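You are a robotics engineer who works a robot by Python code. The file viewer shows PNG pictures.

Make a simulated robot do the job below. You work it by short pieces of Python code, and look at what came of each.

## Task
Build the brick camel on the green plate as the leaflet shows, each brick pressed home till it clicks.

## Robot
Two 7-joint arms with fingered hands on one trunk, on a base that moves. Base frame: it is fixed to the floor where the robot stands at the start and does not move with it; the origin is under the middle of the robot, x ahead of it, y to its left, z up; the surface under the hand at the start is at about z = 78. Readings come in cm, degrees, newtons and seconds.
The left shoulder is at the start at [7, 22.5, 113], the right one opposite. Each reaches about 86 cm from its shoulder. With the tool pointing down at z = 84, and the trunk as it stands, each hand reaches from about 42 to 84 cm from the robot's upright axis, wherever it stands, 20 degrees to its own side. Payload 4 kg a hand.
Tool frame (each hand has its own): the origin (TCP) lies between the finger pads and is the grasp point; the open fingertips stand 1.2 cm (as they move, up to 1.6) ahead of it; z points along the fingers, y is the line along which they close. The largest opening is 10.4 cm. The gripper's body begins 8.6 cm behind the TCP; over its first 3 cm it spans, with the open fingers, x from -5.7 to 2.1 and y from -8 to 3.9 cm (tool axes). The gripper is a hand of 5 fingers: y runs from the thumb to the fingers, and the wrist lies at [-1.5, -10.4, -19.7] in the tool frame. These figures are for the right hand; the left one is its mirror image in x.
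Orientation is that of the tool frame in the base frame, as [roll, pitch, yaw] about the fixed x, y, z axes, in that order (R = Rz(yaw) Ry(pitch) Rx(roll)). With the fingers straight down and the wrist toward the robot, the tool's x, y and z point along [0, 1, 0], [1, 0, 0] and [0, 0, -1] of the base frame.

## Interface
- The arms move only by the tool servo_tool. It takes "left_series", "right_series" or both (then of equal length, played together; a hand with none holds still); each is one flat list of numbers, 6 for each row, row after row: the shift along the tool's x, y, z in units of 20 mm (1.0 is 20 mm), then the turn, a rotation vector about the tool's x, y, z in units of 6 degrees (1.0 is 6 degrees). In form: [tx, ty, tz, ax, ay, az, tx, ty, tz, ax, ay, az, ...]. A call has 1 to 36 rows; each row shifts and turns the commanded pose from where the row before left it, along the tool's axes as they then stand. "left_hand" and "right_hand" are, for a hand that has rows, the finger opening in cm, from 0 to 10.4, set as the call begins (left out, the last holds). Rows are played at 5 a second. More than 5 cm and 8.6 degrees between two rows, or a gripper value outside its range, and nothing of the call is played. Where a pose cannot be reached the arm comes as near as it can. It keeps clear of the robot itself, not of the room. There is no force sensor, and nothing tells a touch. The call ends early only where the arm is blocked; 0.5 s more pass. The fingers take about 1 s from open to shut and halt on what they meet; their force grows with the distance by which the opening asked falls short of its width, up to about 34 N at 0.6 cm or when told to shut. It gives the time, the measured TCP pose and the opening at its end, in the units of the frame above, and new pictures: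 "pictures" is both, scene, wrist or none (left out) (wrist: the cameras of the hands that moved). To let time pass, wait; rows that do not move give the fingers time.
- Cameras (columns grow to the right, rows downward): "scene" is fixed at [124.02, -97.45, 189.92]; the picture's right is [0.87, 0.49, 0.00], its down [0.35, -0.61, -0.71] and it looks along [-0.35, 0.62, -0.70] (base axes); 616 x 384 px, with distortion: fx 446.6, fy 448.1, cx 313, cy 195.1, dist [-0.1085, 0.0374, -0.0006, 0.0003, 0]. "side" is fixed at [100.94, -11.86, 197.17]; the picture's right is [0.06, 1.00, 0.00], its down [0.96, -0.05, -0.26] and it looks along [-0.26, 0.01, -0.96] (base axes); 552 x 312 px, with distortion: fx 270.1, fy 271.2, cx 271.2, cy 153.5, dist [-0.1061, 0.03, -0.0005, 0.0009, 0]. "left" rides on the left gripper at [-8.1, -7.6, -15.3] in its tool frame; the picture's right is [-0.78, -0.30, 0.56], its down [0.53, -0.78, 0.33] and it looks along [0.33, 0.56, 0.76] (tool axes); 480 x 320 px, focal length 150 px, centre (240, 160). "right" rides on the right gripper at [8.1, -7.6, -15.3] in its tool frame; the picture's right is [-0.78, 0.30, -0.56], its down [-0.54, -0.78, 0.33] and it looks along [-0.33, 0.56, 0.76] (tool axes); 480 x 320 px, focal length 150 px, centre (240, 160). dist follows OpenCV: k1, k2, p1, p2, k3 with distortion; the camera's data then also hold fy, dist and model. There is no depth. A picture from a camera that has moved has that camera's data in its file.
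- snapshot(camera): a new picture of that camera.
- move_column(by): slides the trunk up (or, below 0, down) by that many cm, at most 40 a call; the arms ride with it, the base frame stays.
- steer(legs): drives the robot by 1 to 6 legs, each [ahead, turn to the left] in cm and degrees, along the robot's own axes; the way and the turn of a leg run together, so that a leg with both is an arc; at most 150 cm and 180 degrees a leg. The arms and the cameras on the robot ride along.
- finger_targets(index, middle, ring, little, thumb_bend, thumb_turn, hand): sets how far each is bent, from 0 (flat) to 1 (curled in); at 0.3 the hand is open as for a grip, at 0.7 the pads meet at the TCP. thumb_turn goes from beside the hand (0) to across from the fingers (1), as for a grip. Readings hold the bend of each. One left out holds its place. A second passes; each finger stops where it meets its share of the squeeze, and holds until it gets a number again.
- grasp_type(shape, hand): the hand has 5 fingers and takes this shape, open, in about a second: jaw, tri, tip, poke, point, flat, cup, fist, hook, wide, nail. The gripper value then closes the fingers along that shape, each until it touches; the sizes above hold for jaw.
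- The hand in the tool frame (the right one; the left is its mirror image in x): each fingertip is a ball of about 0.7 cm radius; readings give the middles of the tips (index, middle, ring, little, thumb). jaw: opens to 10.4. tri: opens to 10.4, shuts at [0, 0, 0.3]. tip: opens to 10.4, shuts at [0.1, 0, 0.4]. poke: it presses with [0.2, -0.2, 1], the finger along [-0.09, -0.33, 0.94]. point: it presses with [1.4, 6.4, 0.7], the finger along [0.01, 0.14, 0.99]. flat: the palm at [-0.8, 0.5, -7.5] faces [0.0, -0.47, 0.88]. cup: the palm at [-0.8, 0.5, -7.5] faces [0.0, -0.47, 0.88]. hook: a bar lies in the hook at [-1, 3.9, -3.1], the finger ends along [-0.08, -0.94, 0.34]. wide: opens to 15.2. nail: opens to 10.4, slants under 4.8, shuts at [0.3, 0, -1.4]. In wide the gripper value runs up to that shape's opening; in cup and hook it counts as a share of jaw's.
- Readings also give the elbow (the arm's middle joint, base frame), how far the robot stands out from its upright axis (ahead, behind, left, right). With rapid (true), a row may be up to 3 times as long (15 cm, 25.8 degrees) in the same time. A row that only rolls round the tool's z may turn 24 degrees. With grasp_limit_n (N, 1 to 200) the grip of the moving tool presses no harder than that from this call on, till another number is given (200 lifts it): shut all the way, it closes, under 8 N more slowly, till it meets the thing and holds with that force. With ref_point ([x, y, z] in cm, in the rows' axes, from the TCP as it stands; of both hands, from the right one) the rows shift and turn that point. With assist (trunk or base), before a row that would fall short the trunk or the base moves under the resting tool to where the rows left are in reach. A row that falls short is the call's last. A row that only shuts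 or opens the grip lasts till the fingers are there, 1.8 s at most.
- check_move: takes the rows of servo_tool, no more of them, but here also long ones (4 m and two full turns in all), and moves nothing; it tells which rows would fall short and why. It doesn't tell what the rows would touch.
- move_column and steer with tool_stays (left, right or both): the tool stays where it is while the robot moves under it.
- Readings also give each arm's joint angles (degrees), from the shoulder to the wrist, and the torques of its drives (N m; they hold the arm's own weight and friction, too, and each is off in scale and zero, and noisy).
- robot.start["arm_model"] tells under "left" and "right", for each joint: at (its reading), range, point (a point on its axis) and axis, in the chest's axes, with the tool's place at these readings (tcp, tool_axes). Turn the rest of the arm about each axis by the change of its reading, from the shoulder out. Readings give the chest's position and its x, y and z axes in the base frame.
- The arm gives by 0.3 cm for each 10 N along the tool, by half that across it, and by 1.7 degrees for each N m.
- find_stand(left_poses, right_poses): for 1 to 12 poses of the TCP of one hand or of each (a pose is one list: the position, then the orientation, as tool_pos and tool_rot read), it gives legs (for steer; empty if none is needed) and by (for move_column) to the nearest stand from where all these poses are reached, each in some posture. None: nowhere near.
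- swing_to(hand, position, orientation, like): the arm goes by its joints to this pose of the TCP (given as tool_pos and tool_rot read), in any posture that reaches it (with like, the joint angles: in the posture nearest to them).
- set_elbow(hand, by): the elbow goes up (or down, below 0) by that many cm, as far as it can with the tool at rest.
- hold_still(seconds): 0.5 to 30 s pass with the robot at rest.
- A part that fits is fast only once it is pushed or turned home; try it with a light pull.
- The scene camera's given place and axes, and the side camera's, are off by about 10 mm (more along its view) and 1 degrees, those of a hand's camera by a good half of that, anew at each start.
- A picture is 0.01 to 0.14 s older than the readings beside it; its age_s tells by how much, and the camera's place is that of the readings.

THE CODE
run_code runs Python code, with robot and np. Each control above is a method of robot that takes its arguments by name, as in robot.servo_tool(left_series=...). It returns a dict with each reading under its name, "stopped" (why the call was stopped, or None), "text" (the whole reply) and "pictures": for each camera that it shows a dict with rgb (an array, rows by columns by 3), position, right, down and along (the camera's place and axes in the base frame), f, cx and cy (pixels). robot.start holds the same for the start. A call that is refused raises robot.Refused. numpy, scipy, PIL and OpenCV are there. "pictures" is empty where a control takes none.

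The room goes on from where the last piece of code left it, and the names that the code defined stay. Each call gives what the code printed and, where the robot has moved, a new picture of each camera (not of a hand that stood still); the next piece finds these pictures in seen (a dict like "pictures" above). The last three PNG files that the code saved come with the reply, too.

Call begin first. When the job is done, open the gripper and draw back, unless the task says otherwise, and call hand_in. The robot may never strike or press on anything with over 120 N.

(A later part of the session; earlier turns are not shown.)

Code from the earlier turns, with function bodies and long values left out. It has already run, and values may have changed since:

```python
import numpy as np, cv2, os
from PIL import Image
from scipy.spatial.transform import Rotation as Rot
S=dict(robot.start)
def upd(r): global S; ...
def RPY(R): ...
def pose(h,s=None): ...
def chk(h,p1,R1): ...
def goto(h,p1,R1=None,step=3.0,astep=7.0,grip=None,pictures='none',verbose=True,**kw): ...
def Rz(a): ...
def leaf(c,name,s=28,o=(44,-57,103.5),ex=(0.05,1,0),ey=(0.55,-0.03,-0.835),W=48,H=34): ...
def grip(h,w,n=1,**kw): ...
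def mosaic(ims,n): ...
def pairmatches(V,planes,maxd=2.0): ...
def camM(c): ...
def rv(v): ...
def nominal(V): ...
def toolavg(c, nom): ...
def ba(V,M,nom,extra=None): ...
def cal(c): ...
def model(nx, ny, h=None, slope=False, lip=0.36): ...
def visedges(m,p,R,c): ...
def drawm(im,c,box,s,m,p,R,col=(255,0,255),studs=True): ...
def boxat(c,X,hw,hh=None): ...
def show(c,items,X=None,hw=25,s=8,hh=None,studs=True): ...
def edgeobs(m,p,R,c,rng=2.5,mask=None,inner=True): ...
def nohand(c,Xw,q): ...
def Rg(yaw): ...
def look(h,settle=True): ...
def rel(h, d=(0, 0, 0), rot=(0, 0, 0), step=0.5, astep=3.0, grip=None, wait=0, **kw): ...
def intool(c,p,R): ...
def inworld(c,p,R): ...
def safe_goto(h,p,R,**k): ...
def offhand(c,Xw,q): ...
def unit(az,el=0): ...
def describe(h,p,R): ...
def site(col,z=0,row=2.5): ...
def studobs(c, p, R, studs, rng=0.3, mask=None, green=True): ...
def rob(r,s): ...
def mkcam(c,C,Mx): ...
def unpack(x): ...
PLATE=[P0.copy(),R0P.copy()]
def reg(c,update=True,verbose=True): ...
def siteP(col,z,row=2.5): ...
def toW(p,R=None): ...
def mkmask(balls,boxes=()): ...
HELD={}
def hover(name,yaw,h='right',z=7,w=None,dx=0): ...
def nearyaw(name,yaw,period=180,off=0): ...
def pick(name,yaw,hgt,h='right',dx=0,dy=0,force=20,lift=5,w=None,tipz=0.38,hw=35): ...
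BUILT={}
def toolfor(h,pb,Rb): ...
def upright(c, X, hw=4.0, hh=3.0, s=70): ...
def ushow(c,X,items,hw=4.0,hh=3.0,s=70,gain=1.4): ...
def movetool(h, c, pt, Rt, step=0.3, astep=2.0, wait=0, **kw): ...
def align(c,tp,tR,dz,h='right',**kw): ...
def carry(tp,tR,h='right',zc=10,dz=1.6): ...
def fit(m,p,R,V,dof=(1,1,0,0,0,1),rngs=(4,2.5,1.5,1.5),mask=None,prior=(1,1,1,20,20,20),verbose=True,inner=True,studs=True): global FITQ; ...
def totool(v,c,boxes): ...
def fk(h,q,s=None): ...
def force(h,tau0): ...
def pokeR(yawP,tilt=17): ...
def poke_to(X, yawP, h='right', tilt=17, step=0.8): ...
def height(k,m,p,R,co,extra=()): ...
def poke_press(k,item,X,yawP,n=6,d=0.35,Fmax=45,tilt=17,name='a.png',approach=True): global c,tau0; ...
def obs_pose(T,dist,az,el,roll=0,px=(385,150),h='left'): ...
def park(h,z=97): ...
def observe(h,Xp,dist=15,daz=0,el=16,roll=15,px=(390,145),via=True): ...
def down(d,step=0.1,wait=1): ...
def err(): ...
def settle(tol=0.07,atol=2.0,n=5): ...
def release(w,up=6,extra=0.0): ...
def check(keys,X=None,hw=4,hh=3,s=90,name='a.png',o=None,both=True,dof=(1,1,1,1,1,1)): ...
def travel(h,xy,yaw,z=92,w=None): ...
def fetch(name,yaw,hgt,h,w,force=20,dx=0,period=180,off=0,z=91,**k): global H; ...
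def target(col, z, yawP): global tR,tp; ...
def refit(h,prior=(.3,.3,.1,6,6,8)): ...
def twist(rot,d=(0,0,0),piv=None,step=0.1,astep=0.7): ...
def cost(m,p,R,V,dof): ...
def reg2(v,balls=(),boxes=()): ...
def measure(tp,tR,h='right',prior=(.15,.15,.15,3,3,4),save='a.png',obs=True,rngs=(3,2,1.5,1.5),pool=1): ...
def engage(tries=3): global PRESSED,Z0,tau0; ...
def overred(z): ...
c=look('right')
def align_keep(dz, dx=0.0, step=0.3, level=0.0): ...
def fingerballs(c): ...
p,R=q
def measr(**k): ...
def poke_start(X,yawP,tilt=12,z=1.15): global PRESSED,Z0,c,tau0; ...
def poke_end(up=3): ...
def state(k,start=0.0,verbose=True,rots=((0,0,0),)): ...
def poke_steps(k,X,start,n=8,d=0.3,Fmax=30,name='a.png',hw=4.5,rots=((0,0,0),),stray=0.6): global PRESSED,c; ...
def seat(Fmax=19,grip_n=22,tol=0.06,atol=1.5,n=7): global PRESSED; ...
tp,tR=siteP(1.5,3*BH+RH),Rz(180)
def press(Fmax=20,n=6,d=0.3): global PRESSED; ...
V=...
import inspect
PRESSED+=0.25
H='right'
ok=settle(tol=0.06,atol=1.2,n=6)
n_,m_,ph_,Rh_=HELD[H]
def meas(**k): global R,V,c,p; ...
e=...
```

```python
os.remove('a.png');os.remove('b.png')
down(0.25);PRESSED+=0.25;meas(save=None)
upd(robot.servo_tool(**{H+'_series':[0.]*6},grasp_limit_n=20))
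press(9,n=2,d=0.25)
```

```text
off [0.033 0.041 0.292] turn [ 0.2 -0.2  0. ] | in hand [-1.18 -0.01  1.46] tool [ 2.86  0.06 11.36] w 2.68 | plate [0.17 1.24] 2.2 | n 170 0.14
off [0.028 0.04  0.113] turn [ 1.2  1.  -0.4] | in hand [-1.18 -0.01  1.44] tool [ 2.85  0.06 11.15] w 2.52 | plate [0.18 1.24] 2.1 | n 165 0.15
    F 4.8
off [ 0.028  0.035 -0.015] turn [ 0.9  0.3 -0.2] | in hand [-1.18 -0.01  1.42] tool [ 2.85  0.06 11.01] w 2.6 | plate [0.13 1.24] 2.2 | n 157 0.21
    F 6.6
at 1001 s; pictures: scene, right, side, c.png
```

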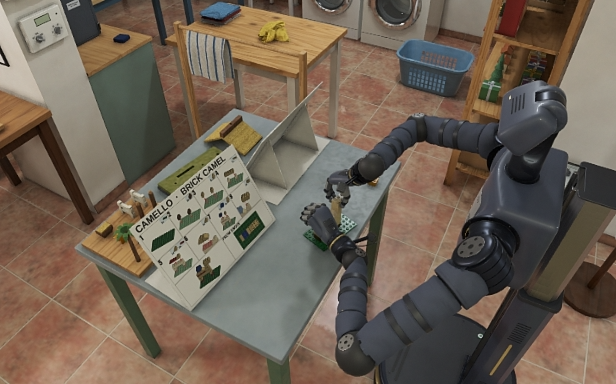

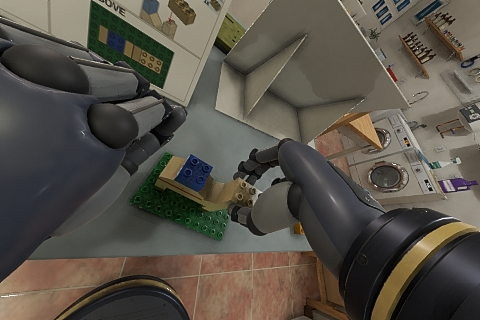

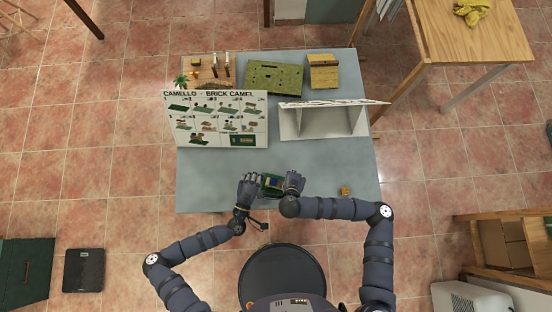

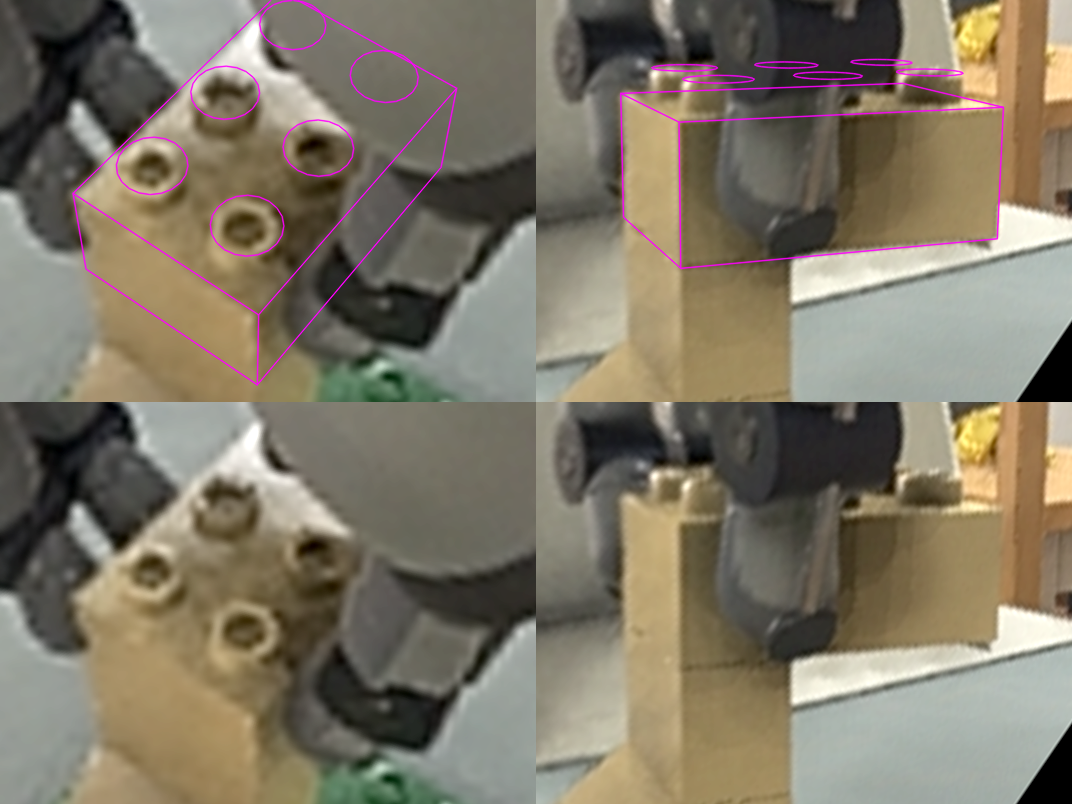

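```python
press(12,n=3,d=0.25)
os.remove('c.png')
release(4.4,up=7)
V_,q,e,a=state('head')
m,p0,R0=BUILT['head']
Image.fromarray(mosaic([ushow(v,p0+[-0.5,0,0.0],it,4.5,3.6,62) for it in ([(m,p0,R0)],[]) for v in V_],2)).save('a.png')
```

```text
off [ 0.027  0.033 -0.017] turn [ 1.1  0.2 -0.1] | in hand [-1.19 -0.    1.4 ] tool [ 2.85  0.05 10.99] w 2.58 | plate [0.09 1.28] 2.2 | n 149 0.22
    F 11.4
off [ 0.031  0.037 -0.016] turn [ 1.1  0.1 -0.1] | in hand [-1.19 -0.    1.37] tool [ 2.85  0.06 10.96] w 2.59 | plate [0.07 1.28] 2.2 | n 150 0.17
    F 15.2
head [-0.026 -0.055 -0.022] [-0.9  1.9 -0.2] 201 0.22
at 1011 s; pictures: scene, right, side, a.png
```

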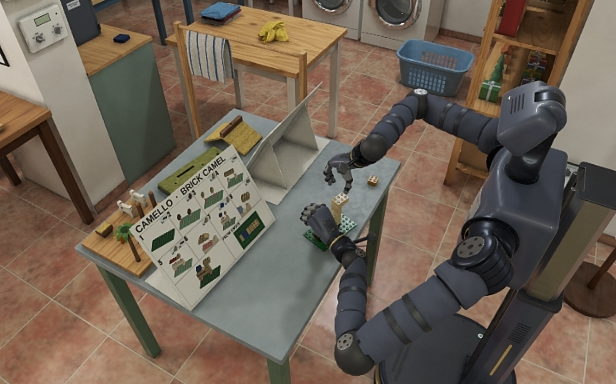

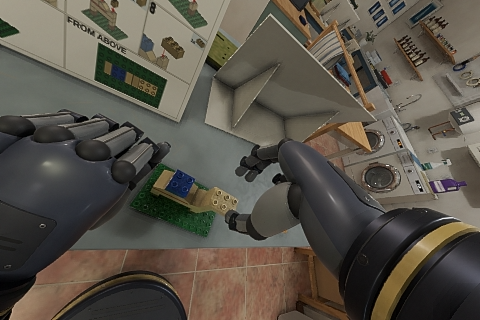

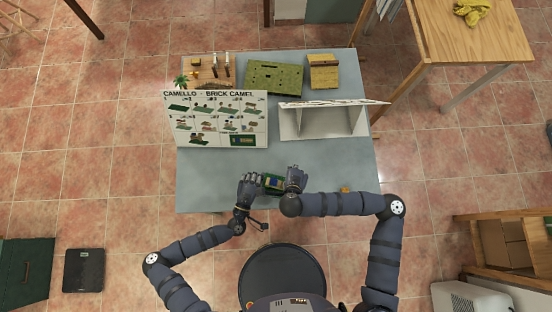

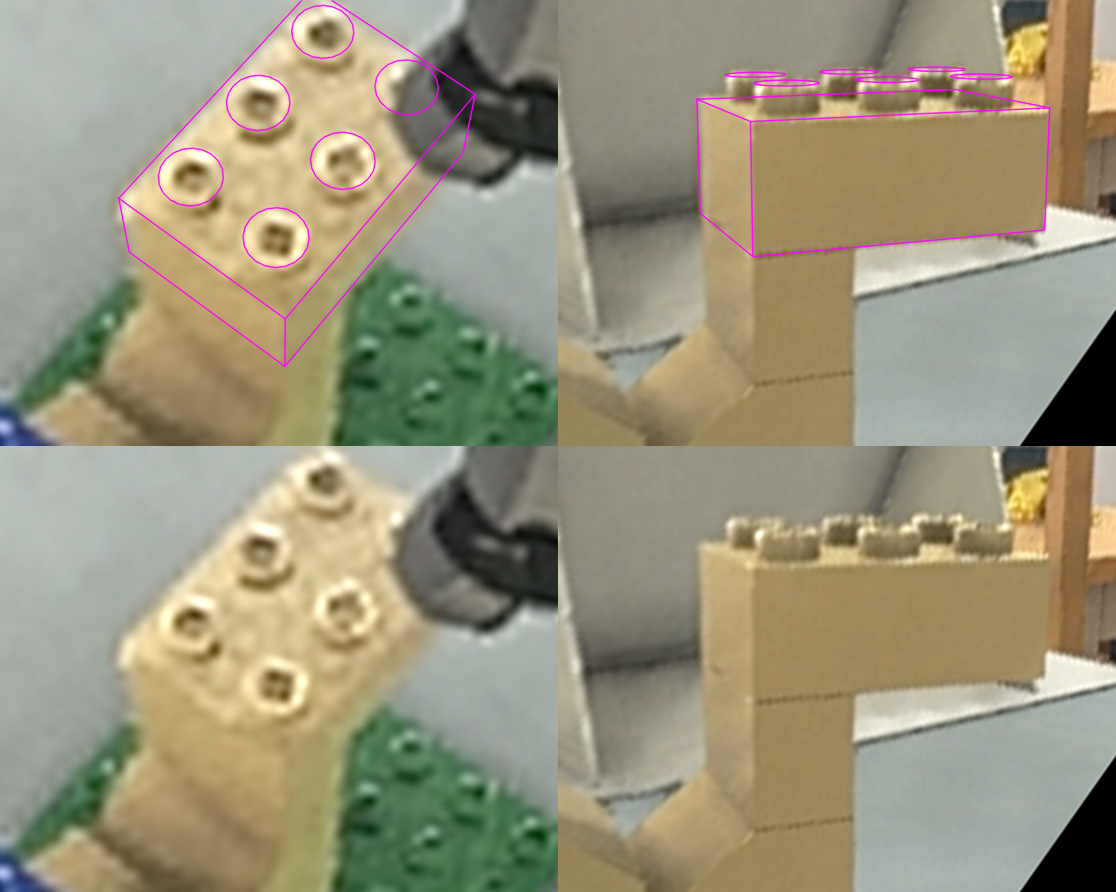

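```python
print(park('right',z=99))
cl=reg(look('left'));cl=reg2(cl)
Image.fromarray(ushow(cl,np.array([0,0,5.6]),[],9,7.5,62)).save('a.png')
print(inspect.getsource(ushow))
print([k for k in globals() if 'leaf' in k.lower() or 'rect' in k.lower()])
import glob;print(glob.glob('*.png'))
```

```text
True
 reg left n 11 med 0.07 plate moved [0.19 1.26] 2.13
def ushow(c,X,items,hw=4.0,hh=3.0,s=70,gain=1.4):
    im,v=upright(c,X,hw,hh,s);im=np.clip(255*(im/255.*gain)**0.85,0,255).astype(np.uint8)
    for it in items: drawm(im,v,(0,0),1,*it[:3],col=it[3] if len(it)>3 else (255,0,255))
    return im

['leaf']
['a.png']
at 1014 s; pictures: scene, right, side, a.png
```

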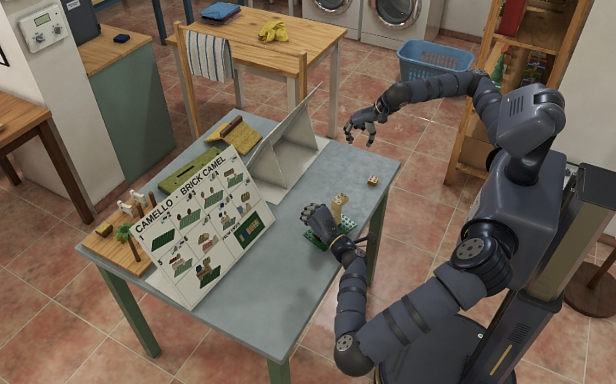

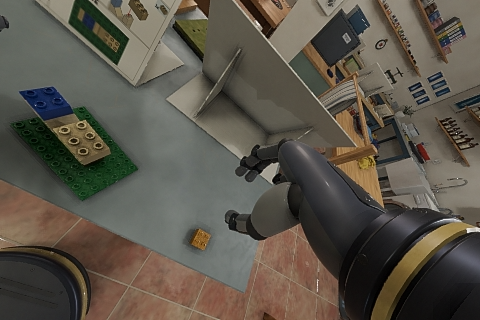

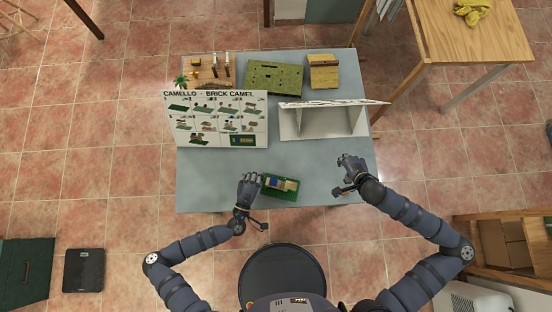

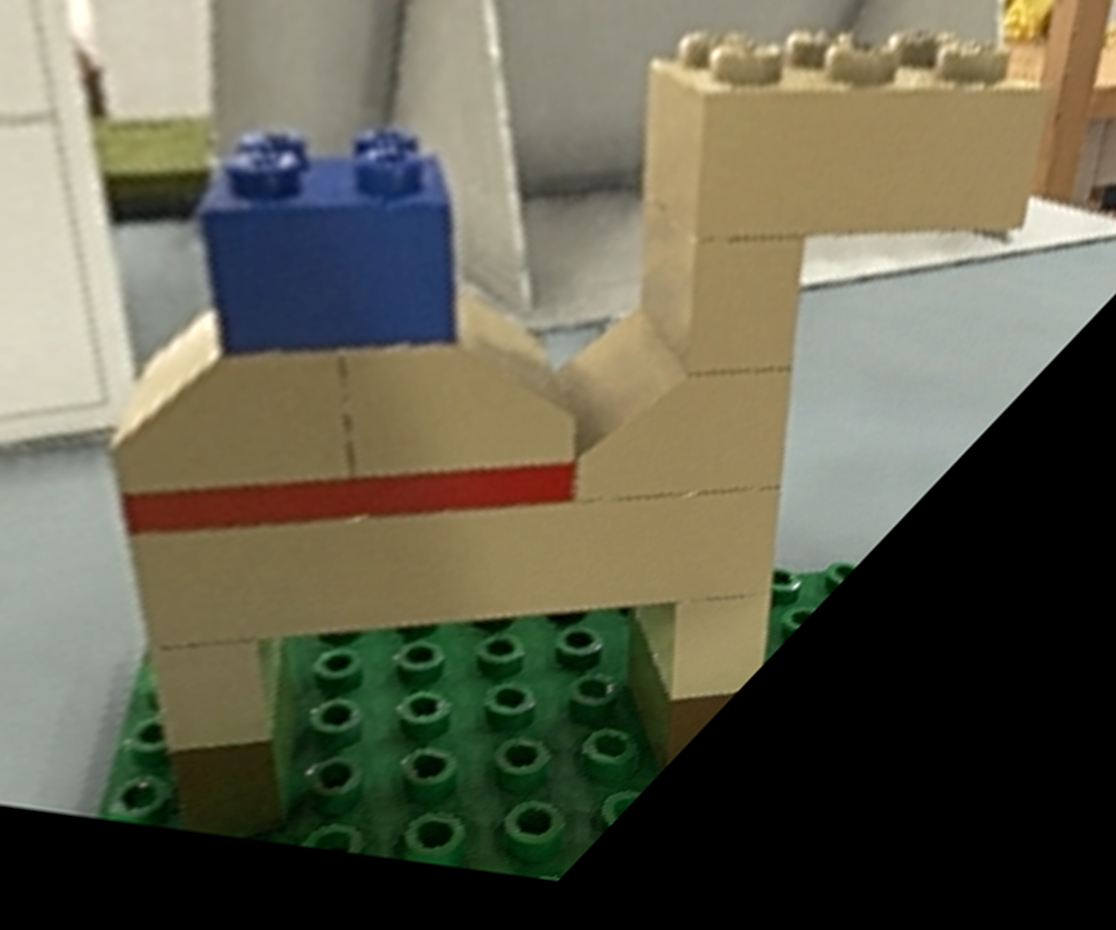

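```python
p_,R_=obs_pose(toW(np.array([0,0,5.5])),20,RPY(PLATE[1])[2]-90-6,12,-2,(385,150),'left');describe('left',p_,R_)
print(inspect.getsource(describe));print(type(leaf))
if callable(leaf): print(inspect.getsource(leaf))
print(toP(p_) if 'toP' in globals() else '')
```

```text
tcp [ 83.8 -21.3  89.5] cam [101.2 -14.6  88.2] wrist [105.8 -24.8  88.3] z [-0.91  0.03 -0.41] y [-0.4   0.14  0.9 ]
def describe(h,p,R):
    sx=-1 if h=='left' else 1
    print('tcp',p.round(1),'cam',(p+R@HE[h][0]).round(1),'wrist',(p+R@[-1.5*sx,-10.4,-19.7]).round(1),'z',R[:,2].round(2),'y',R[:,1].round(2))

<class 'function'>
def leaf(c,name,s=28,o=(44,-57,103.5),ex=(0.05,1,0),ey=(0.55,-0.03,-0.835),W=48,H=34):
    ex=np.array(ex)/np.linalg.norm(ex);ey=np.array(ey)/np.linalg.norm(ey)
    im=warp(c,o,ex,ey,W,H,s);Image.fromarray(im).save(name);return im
at 1014 s; pictures: none, as the robot has not moved
```

```python
print(safe_goto('left',p_,R_,step=1.5))
cl=reg2(reg(look('left')))
Image.fromarray(ushow(cl,np.array([0,0,5.6]),[],9,7.5,62)).save('a.png')
Image.fromarray(ushow(cl,np.array([0,0,5.6]),list(BUILT.values()),9,7.5,62)).save('b.png')
for k,(m,p0,R0) in BUILT.items():
    try:
        q=fit(m,p0,R0,[cl],dof=(1,0,1,0,1,0),prior=(.1,.1,.2,2,2,2),mask=mkmask([],[b for n,b in BUILT.items() if n!=k and not b[0]['slope']]),rngs=(1.5,1.2),verbose=False)
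        print(k,(q[0]-p0).round(3),np.degrees(Rot.from_matrix(q[1]@R0.T).as_rotvec()).round(1),FITQ['n'],FITQ['med'])
    except Exception as e: print(k,'nofit',e)
```

```text
left at [ 83.78 -21.32  89.64] [114.3  -6.8 -94.7] err [-0.01 -0.01  0.17] 0.42 w 0.0
True
 reg left n 27 med 0.09 plate moved [0.09 1.25] 2.19
brown1 [ 0.019  0.    -0.008] [ 0.  -0.5  0. ] 76 0.09
brown2 [0.004 0.    0.011] [ 0.  -0.1  0. ] 55 0.1
tan2 [0.004 0.    0.011] [0.  0.5 0. ] 45 0.11
tan3 [ 0.003  0.    -0.007] [ 0.  -0.4  0. ] 72 0.22
body [-0.011  0.     0.011] [0.  0.1 0. ] 184 0.09
slopeC [-0.011  0.     0.043] [0.  0.1 0. ] 92 0.12
red [ 0.054  0.    -0.001] [0. 0. 0.] 100 0.06
slopeA [-0.005  0.     0.006] [0.  0.2 0. ] 75 0.2
slopeB [0.051 0.    0.008] [ 0.  -0.5  0. ] 50 0.16
blue [-0.024  0.     0.025] [0.  0.3 0. ] 61 0.22
tan1 [-0.016  0.     0.055] [0. 0. 0.] 56 0.14
head [ 0.003  0.    -0.009] [0. 0. 0.] 171 0.14
at 1016 s; pictures: scene, left, side, a.png, b.png
```

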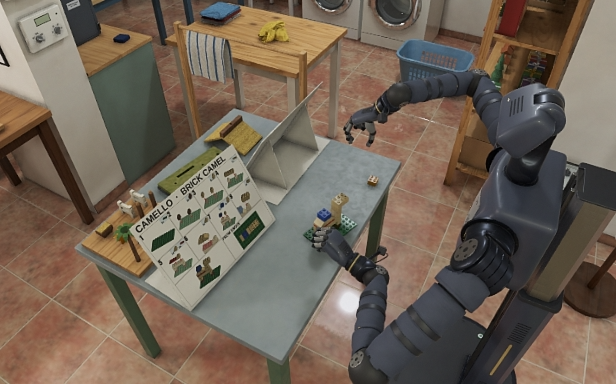

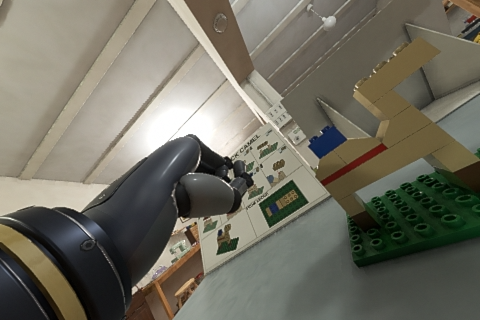

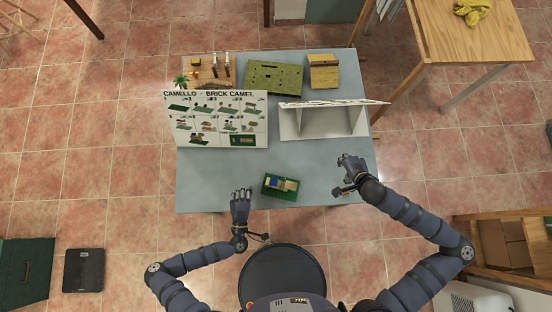

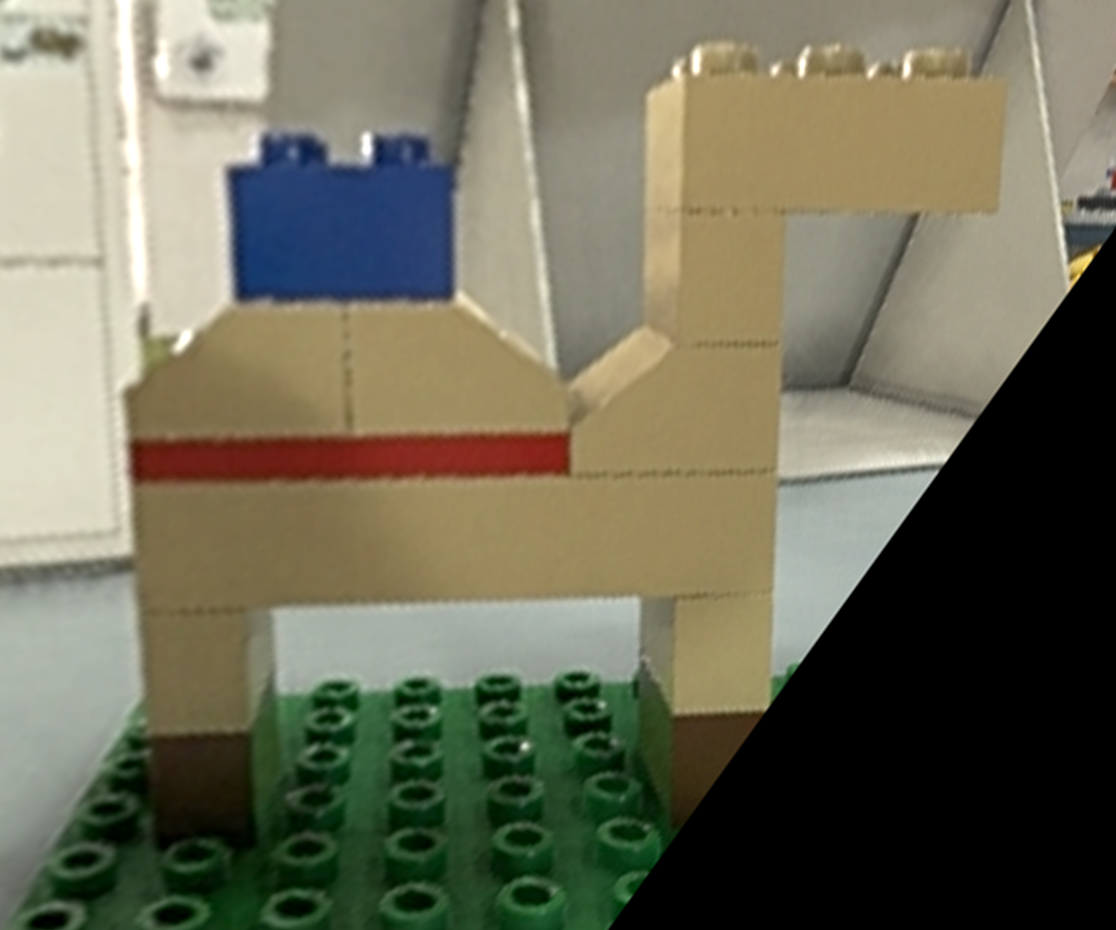

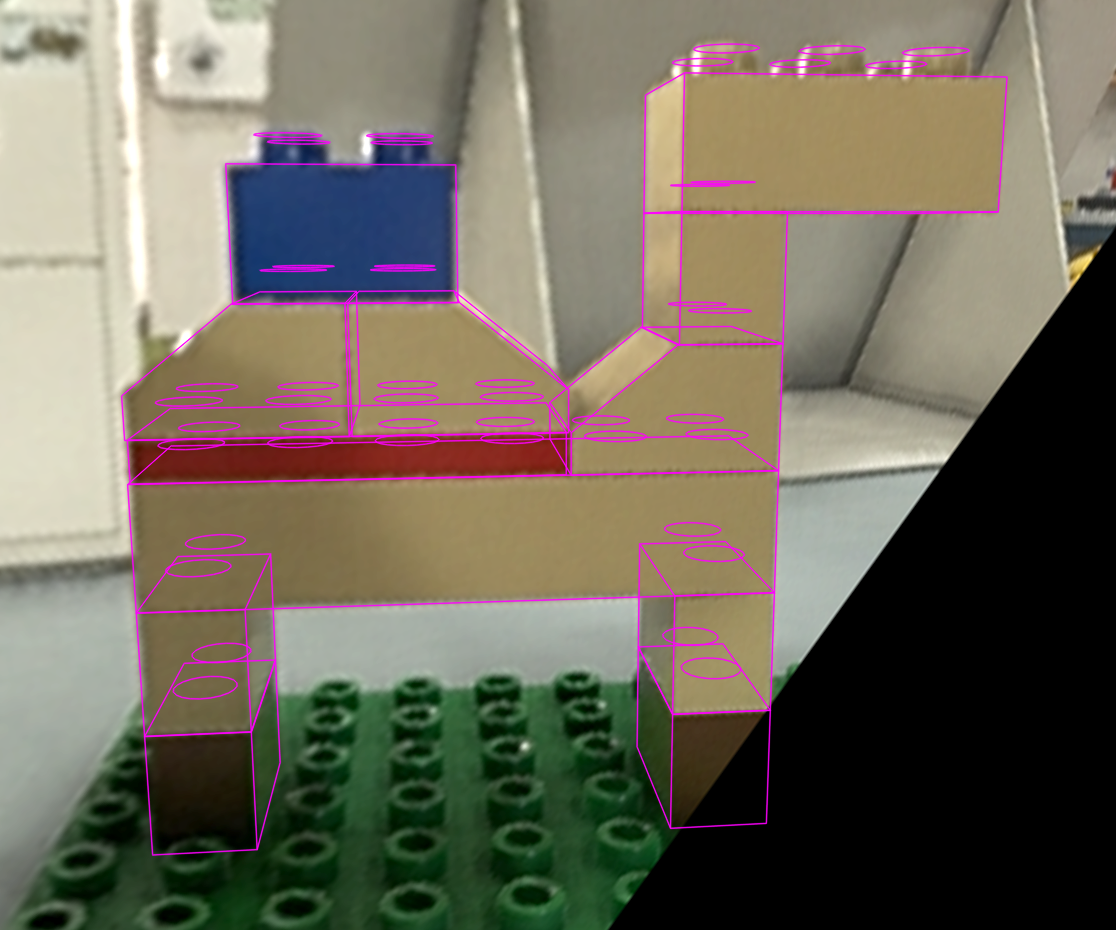

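```python
p_,R_=obs_pose(np.array([57.,-26,85]),29,0,33,0,(350,130),'left');describe('left',p_,R_)
n=np.cross([0.05,1,0],[0.55,-0.03,-0.835]);n/=np.linalg.norm(n);n*=np.sign(n[2])
print('tcp over leaflet plane',(p_-[44,-57,103.5])@n)
print(chk('left',p_,R_)['text'][:200])
```

```text
tcp [ 68.6 -38.4  94.9] cam [ 81.3 -26.  100.8] wrist [ 88.  -33.9 105. ] z [-0.53 -0.3  -0.79] y [-0.83  0.    0.56]
tcp over leaflet plane 15.025647168385486
every row is in reach
left fingertips at the last pose, as now bent (base frame): [[72.0, -36.2, 98.8], [72.5, -37.6, 99.2], [73.3, -38.8, 99.8], [73.7, -39.9, 100.4], [67.9, -35.9, 96.8]]
at 1016 s; pictures: scene, side
```

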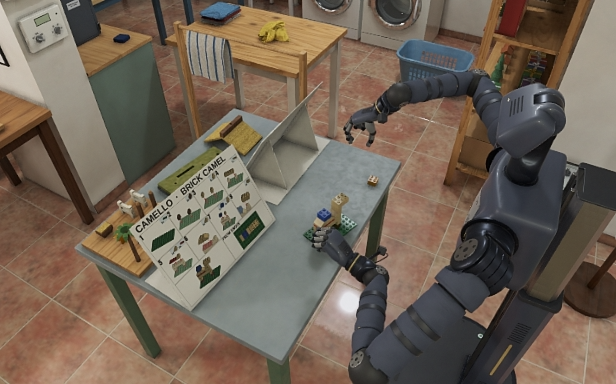

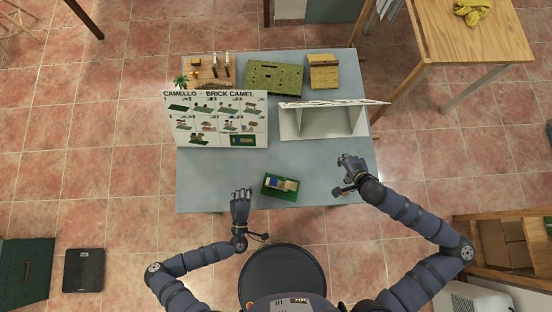

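```python
p0_,R0_=pose('left');goto('left',p0_+[0,-6,10],R0_,step=2,verbose=False)
ims=[]
for y in (-24,-41):
    p_,R_=obs_pose(np.array([57.,y,85]),24,0,33,0,(340,130),'left');describe('left',p_,R_)
    if safe_goto('left',p_,R_,step=2):
        cl=look('left');ims.append(leaf(cl,'abc'[len(ims)]+'.png',s=30))
print(len(ims))
```

```text
tcp [ 64.4 -36.   91.5] cam [ 77.1 -24.   98.1] wrist [ 83.5 -32.2 102.3] z [-0.51 -0.27 -0.81] y [-0.85  0.    0.53]
left at [ 64.36 -36.11  91.16] [146.9 -13.1 -81.4] err [-0.02 -0.11 -0.3 ] 0.22 w 0.0
tcp [ 64.4 -53.   91.5] cam [ 77.1 -41.   98.1] wrist [ 83.5 -49.2 102.3] z [-0.51 -0.27 -0.81] y [-0.85  0.    0.53]
left at [ 64.12 -53.11  91.81] [146.8 -13.1 -81.2] err [-0.26 -0.11  0.35] 0.34 w 0.0
2
at 1025 s; pictures: scene, left, side, a.png, b.png
```

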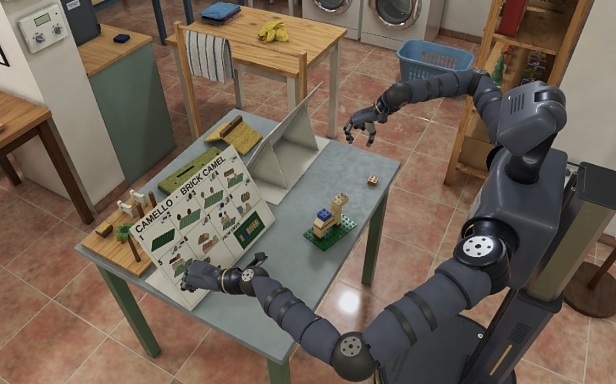

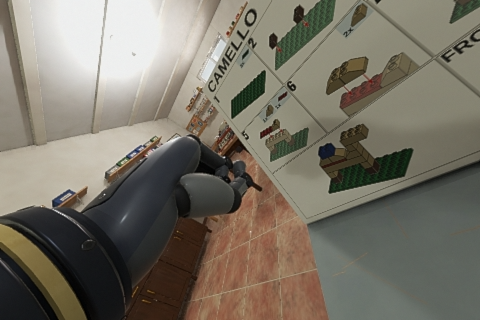

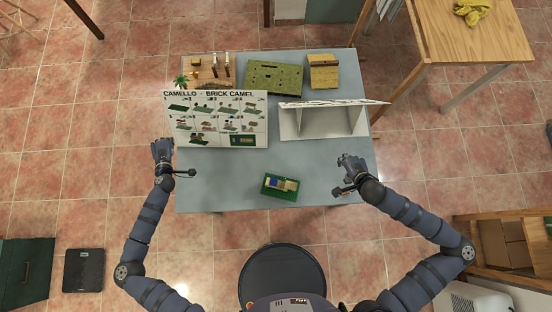

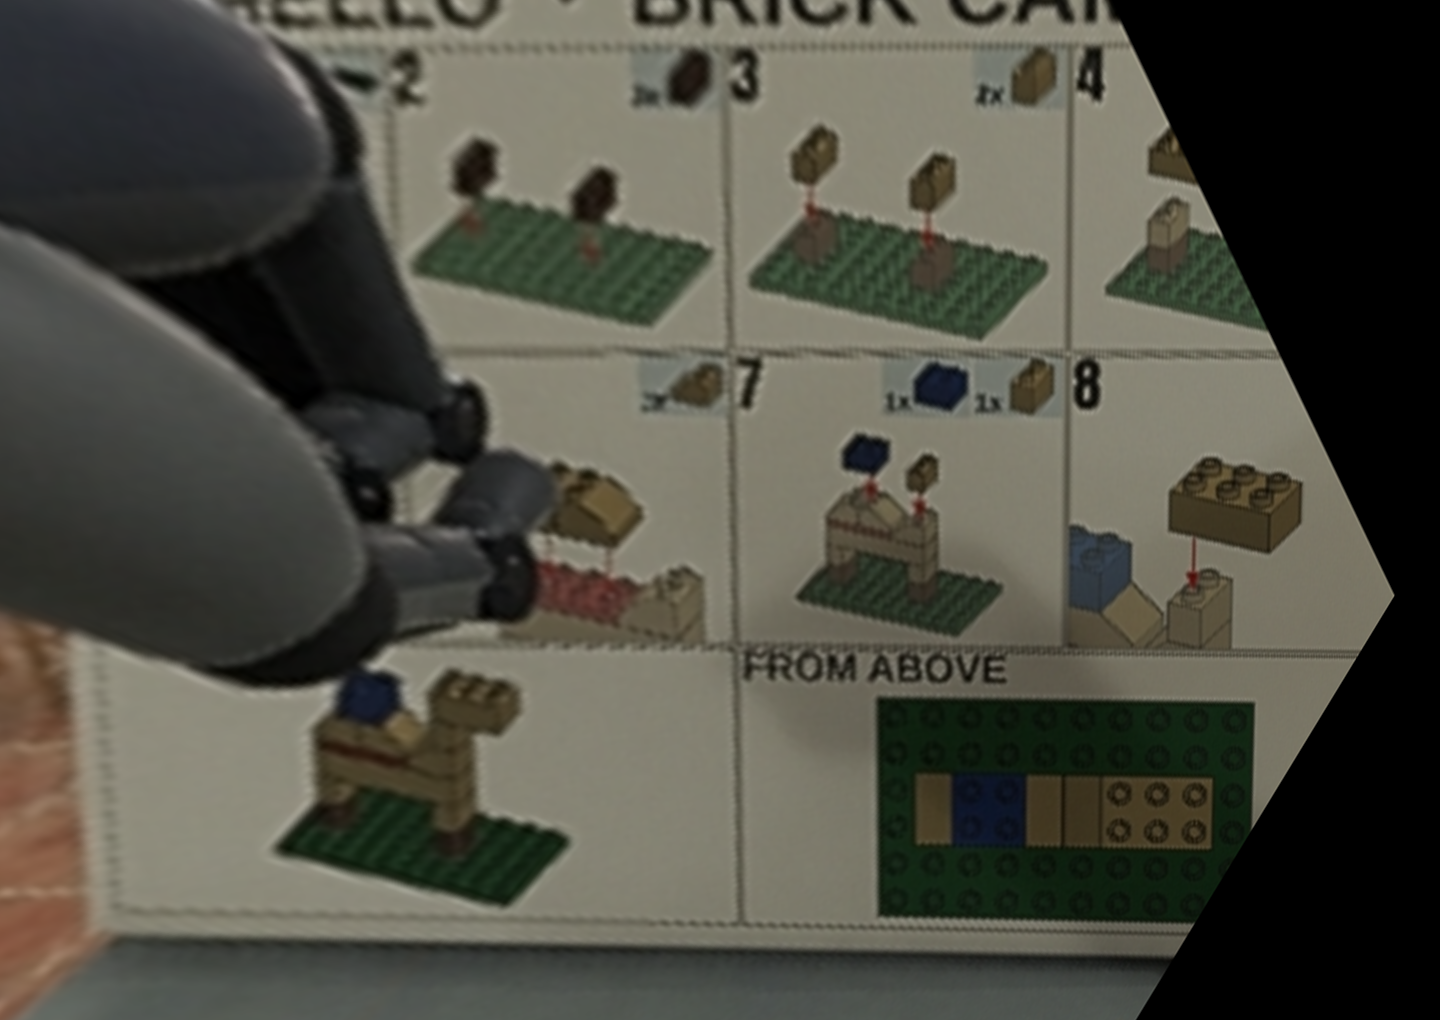

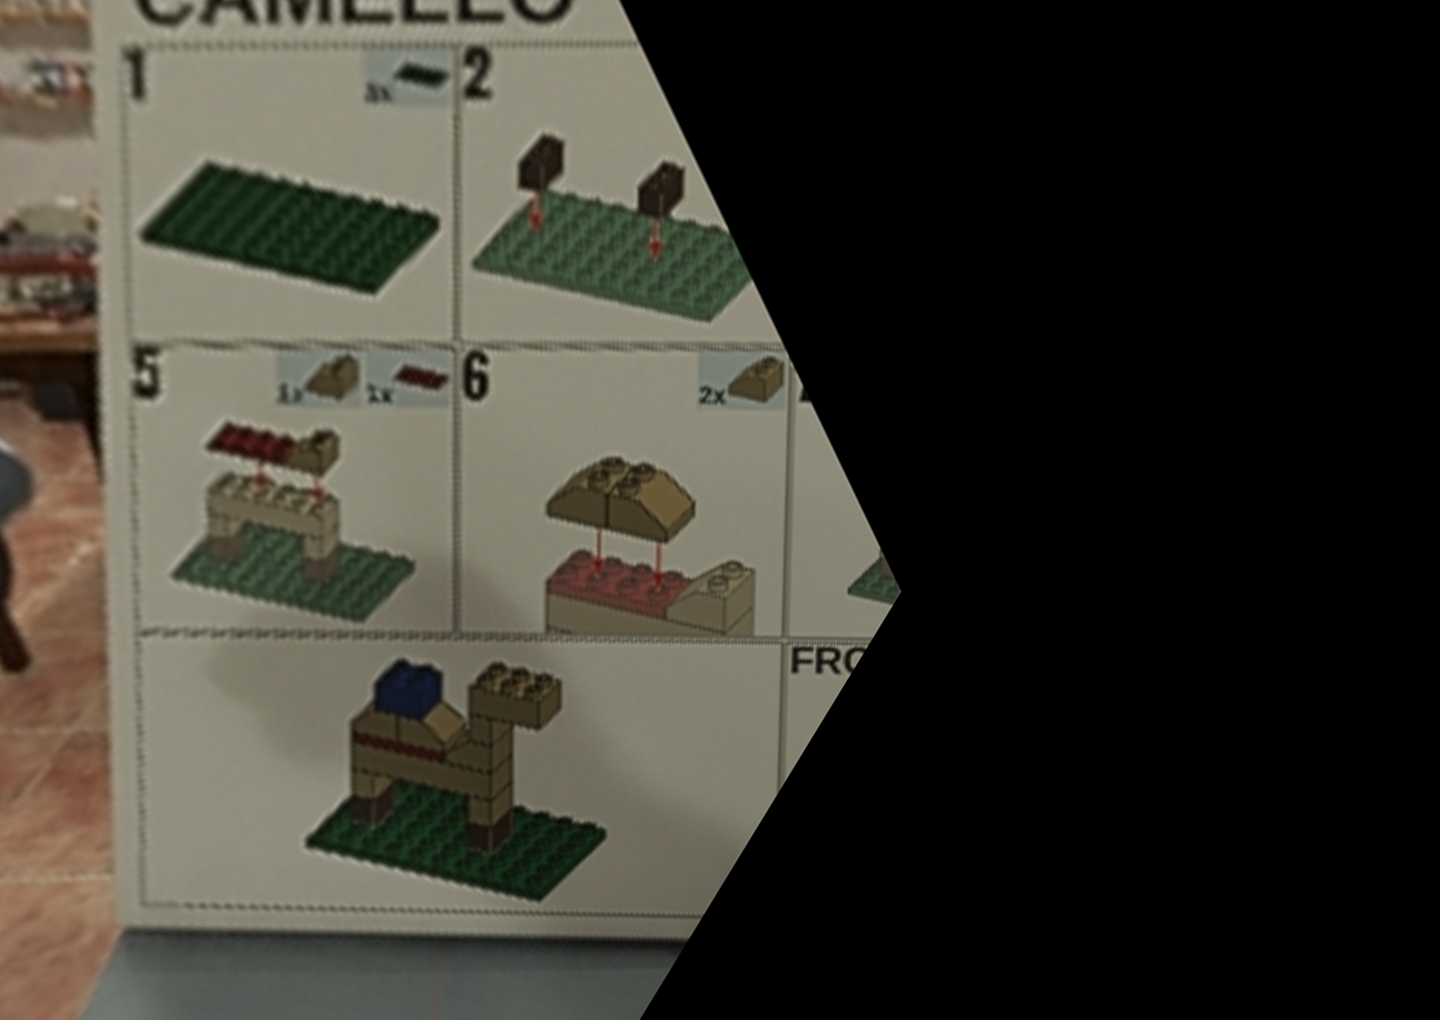

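```python
p0_,R0_=pose('left');goto('left',p0_+[10,4,8],R0_,step=2,verbose=False)
print(safe_goto('left',[84,-36,104],Rg(175),step=2.5))
print(safe_goto('right',[84,21,104],Rg(185),step=2.5))
for h in ('left','right'):
    upd(robot.grasp_type(shape='jaw',hand=h));grip(h,10.4,6)
upd(robot.hold_still(seconds=2))
print(S['left_gripper_width'],S['right_gripper_width'])
cl=look('left');cr=look('right')
Image.fromarray(np.hstack([show(v,[],X=toW(np.array([0,0,5.])),hw=75,s=4) for v in (cl,cr)])).save('a.png')
os.remove('b.png')
```

```text
left at [ 84.14 -35.84 103.98] [179.9   0.  -95.2] err [ 0.14  0.16 -0.02] 0.22 w 0.0
True
right at [ 84.05  20.89 103.84] [-179.9    0.   -84.9] err [ 0.05 -0.11 -0.16] 0.14 w 4.47
True
10.26 9.54
at 1038 s; pictures: scene, right, left, side, a.png
```

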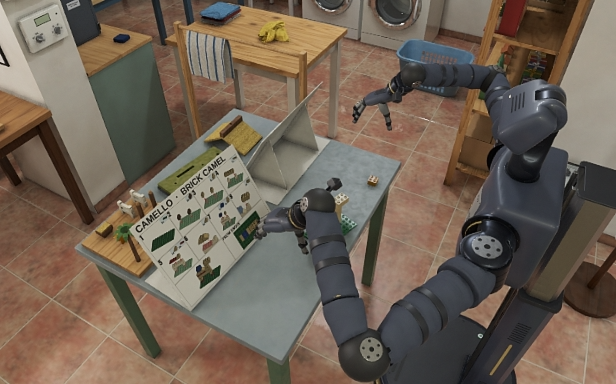

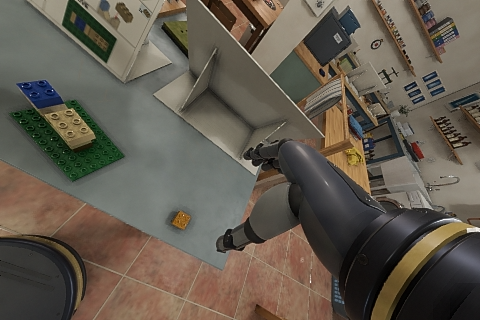

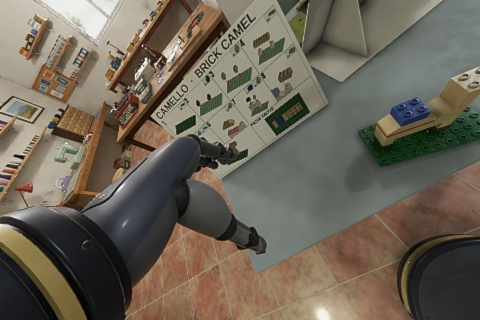

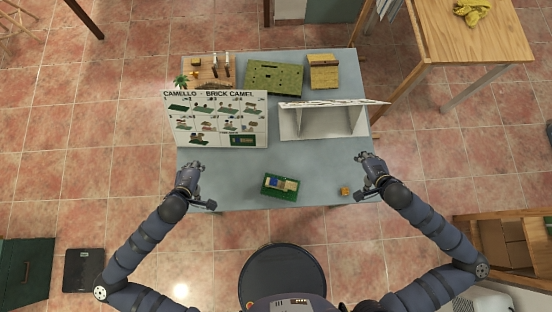

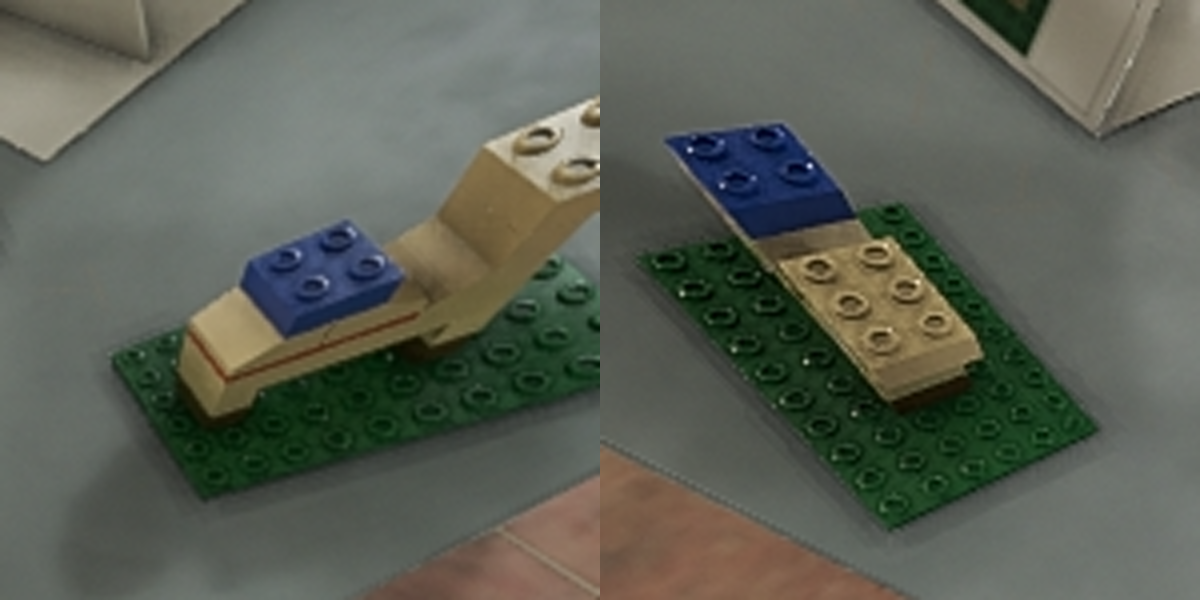

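Request:
hand_in()

```text
Handed in.
```

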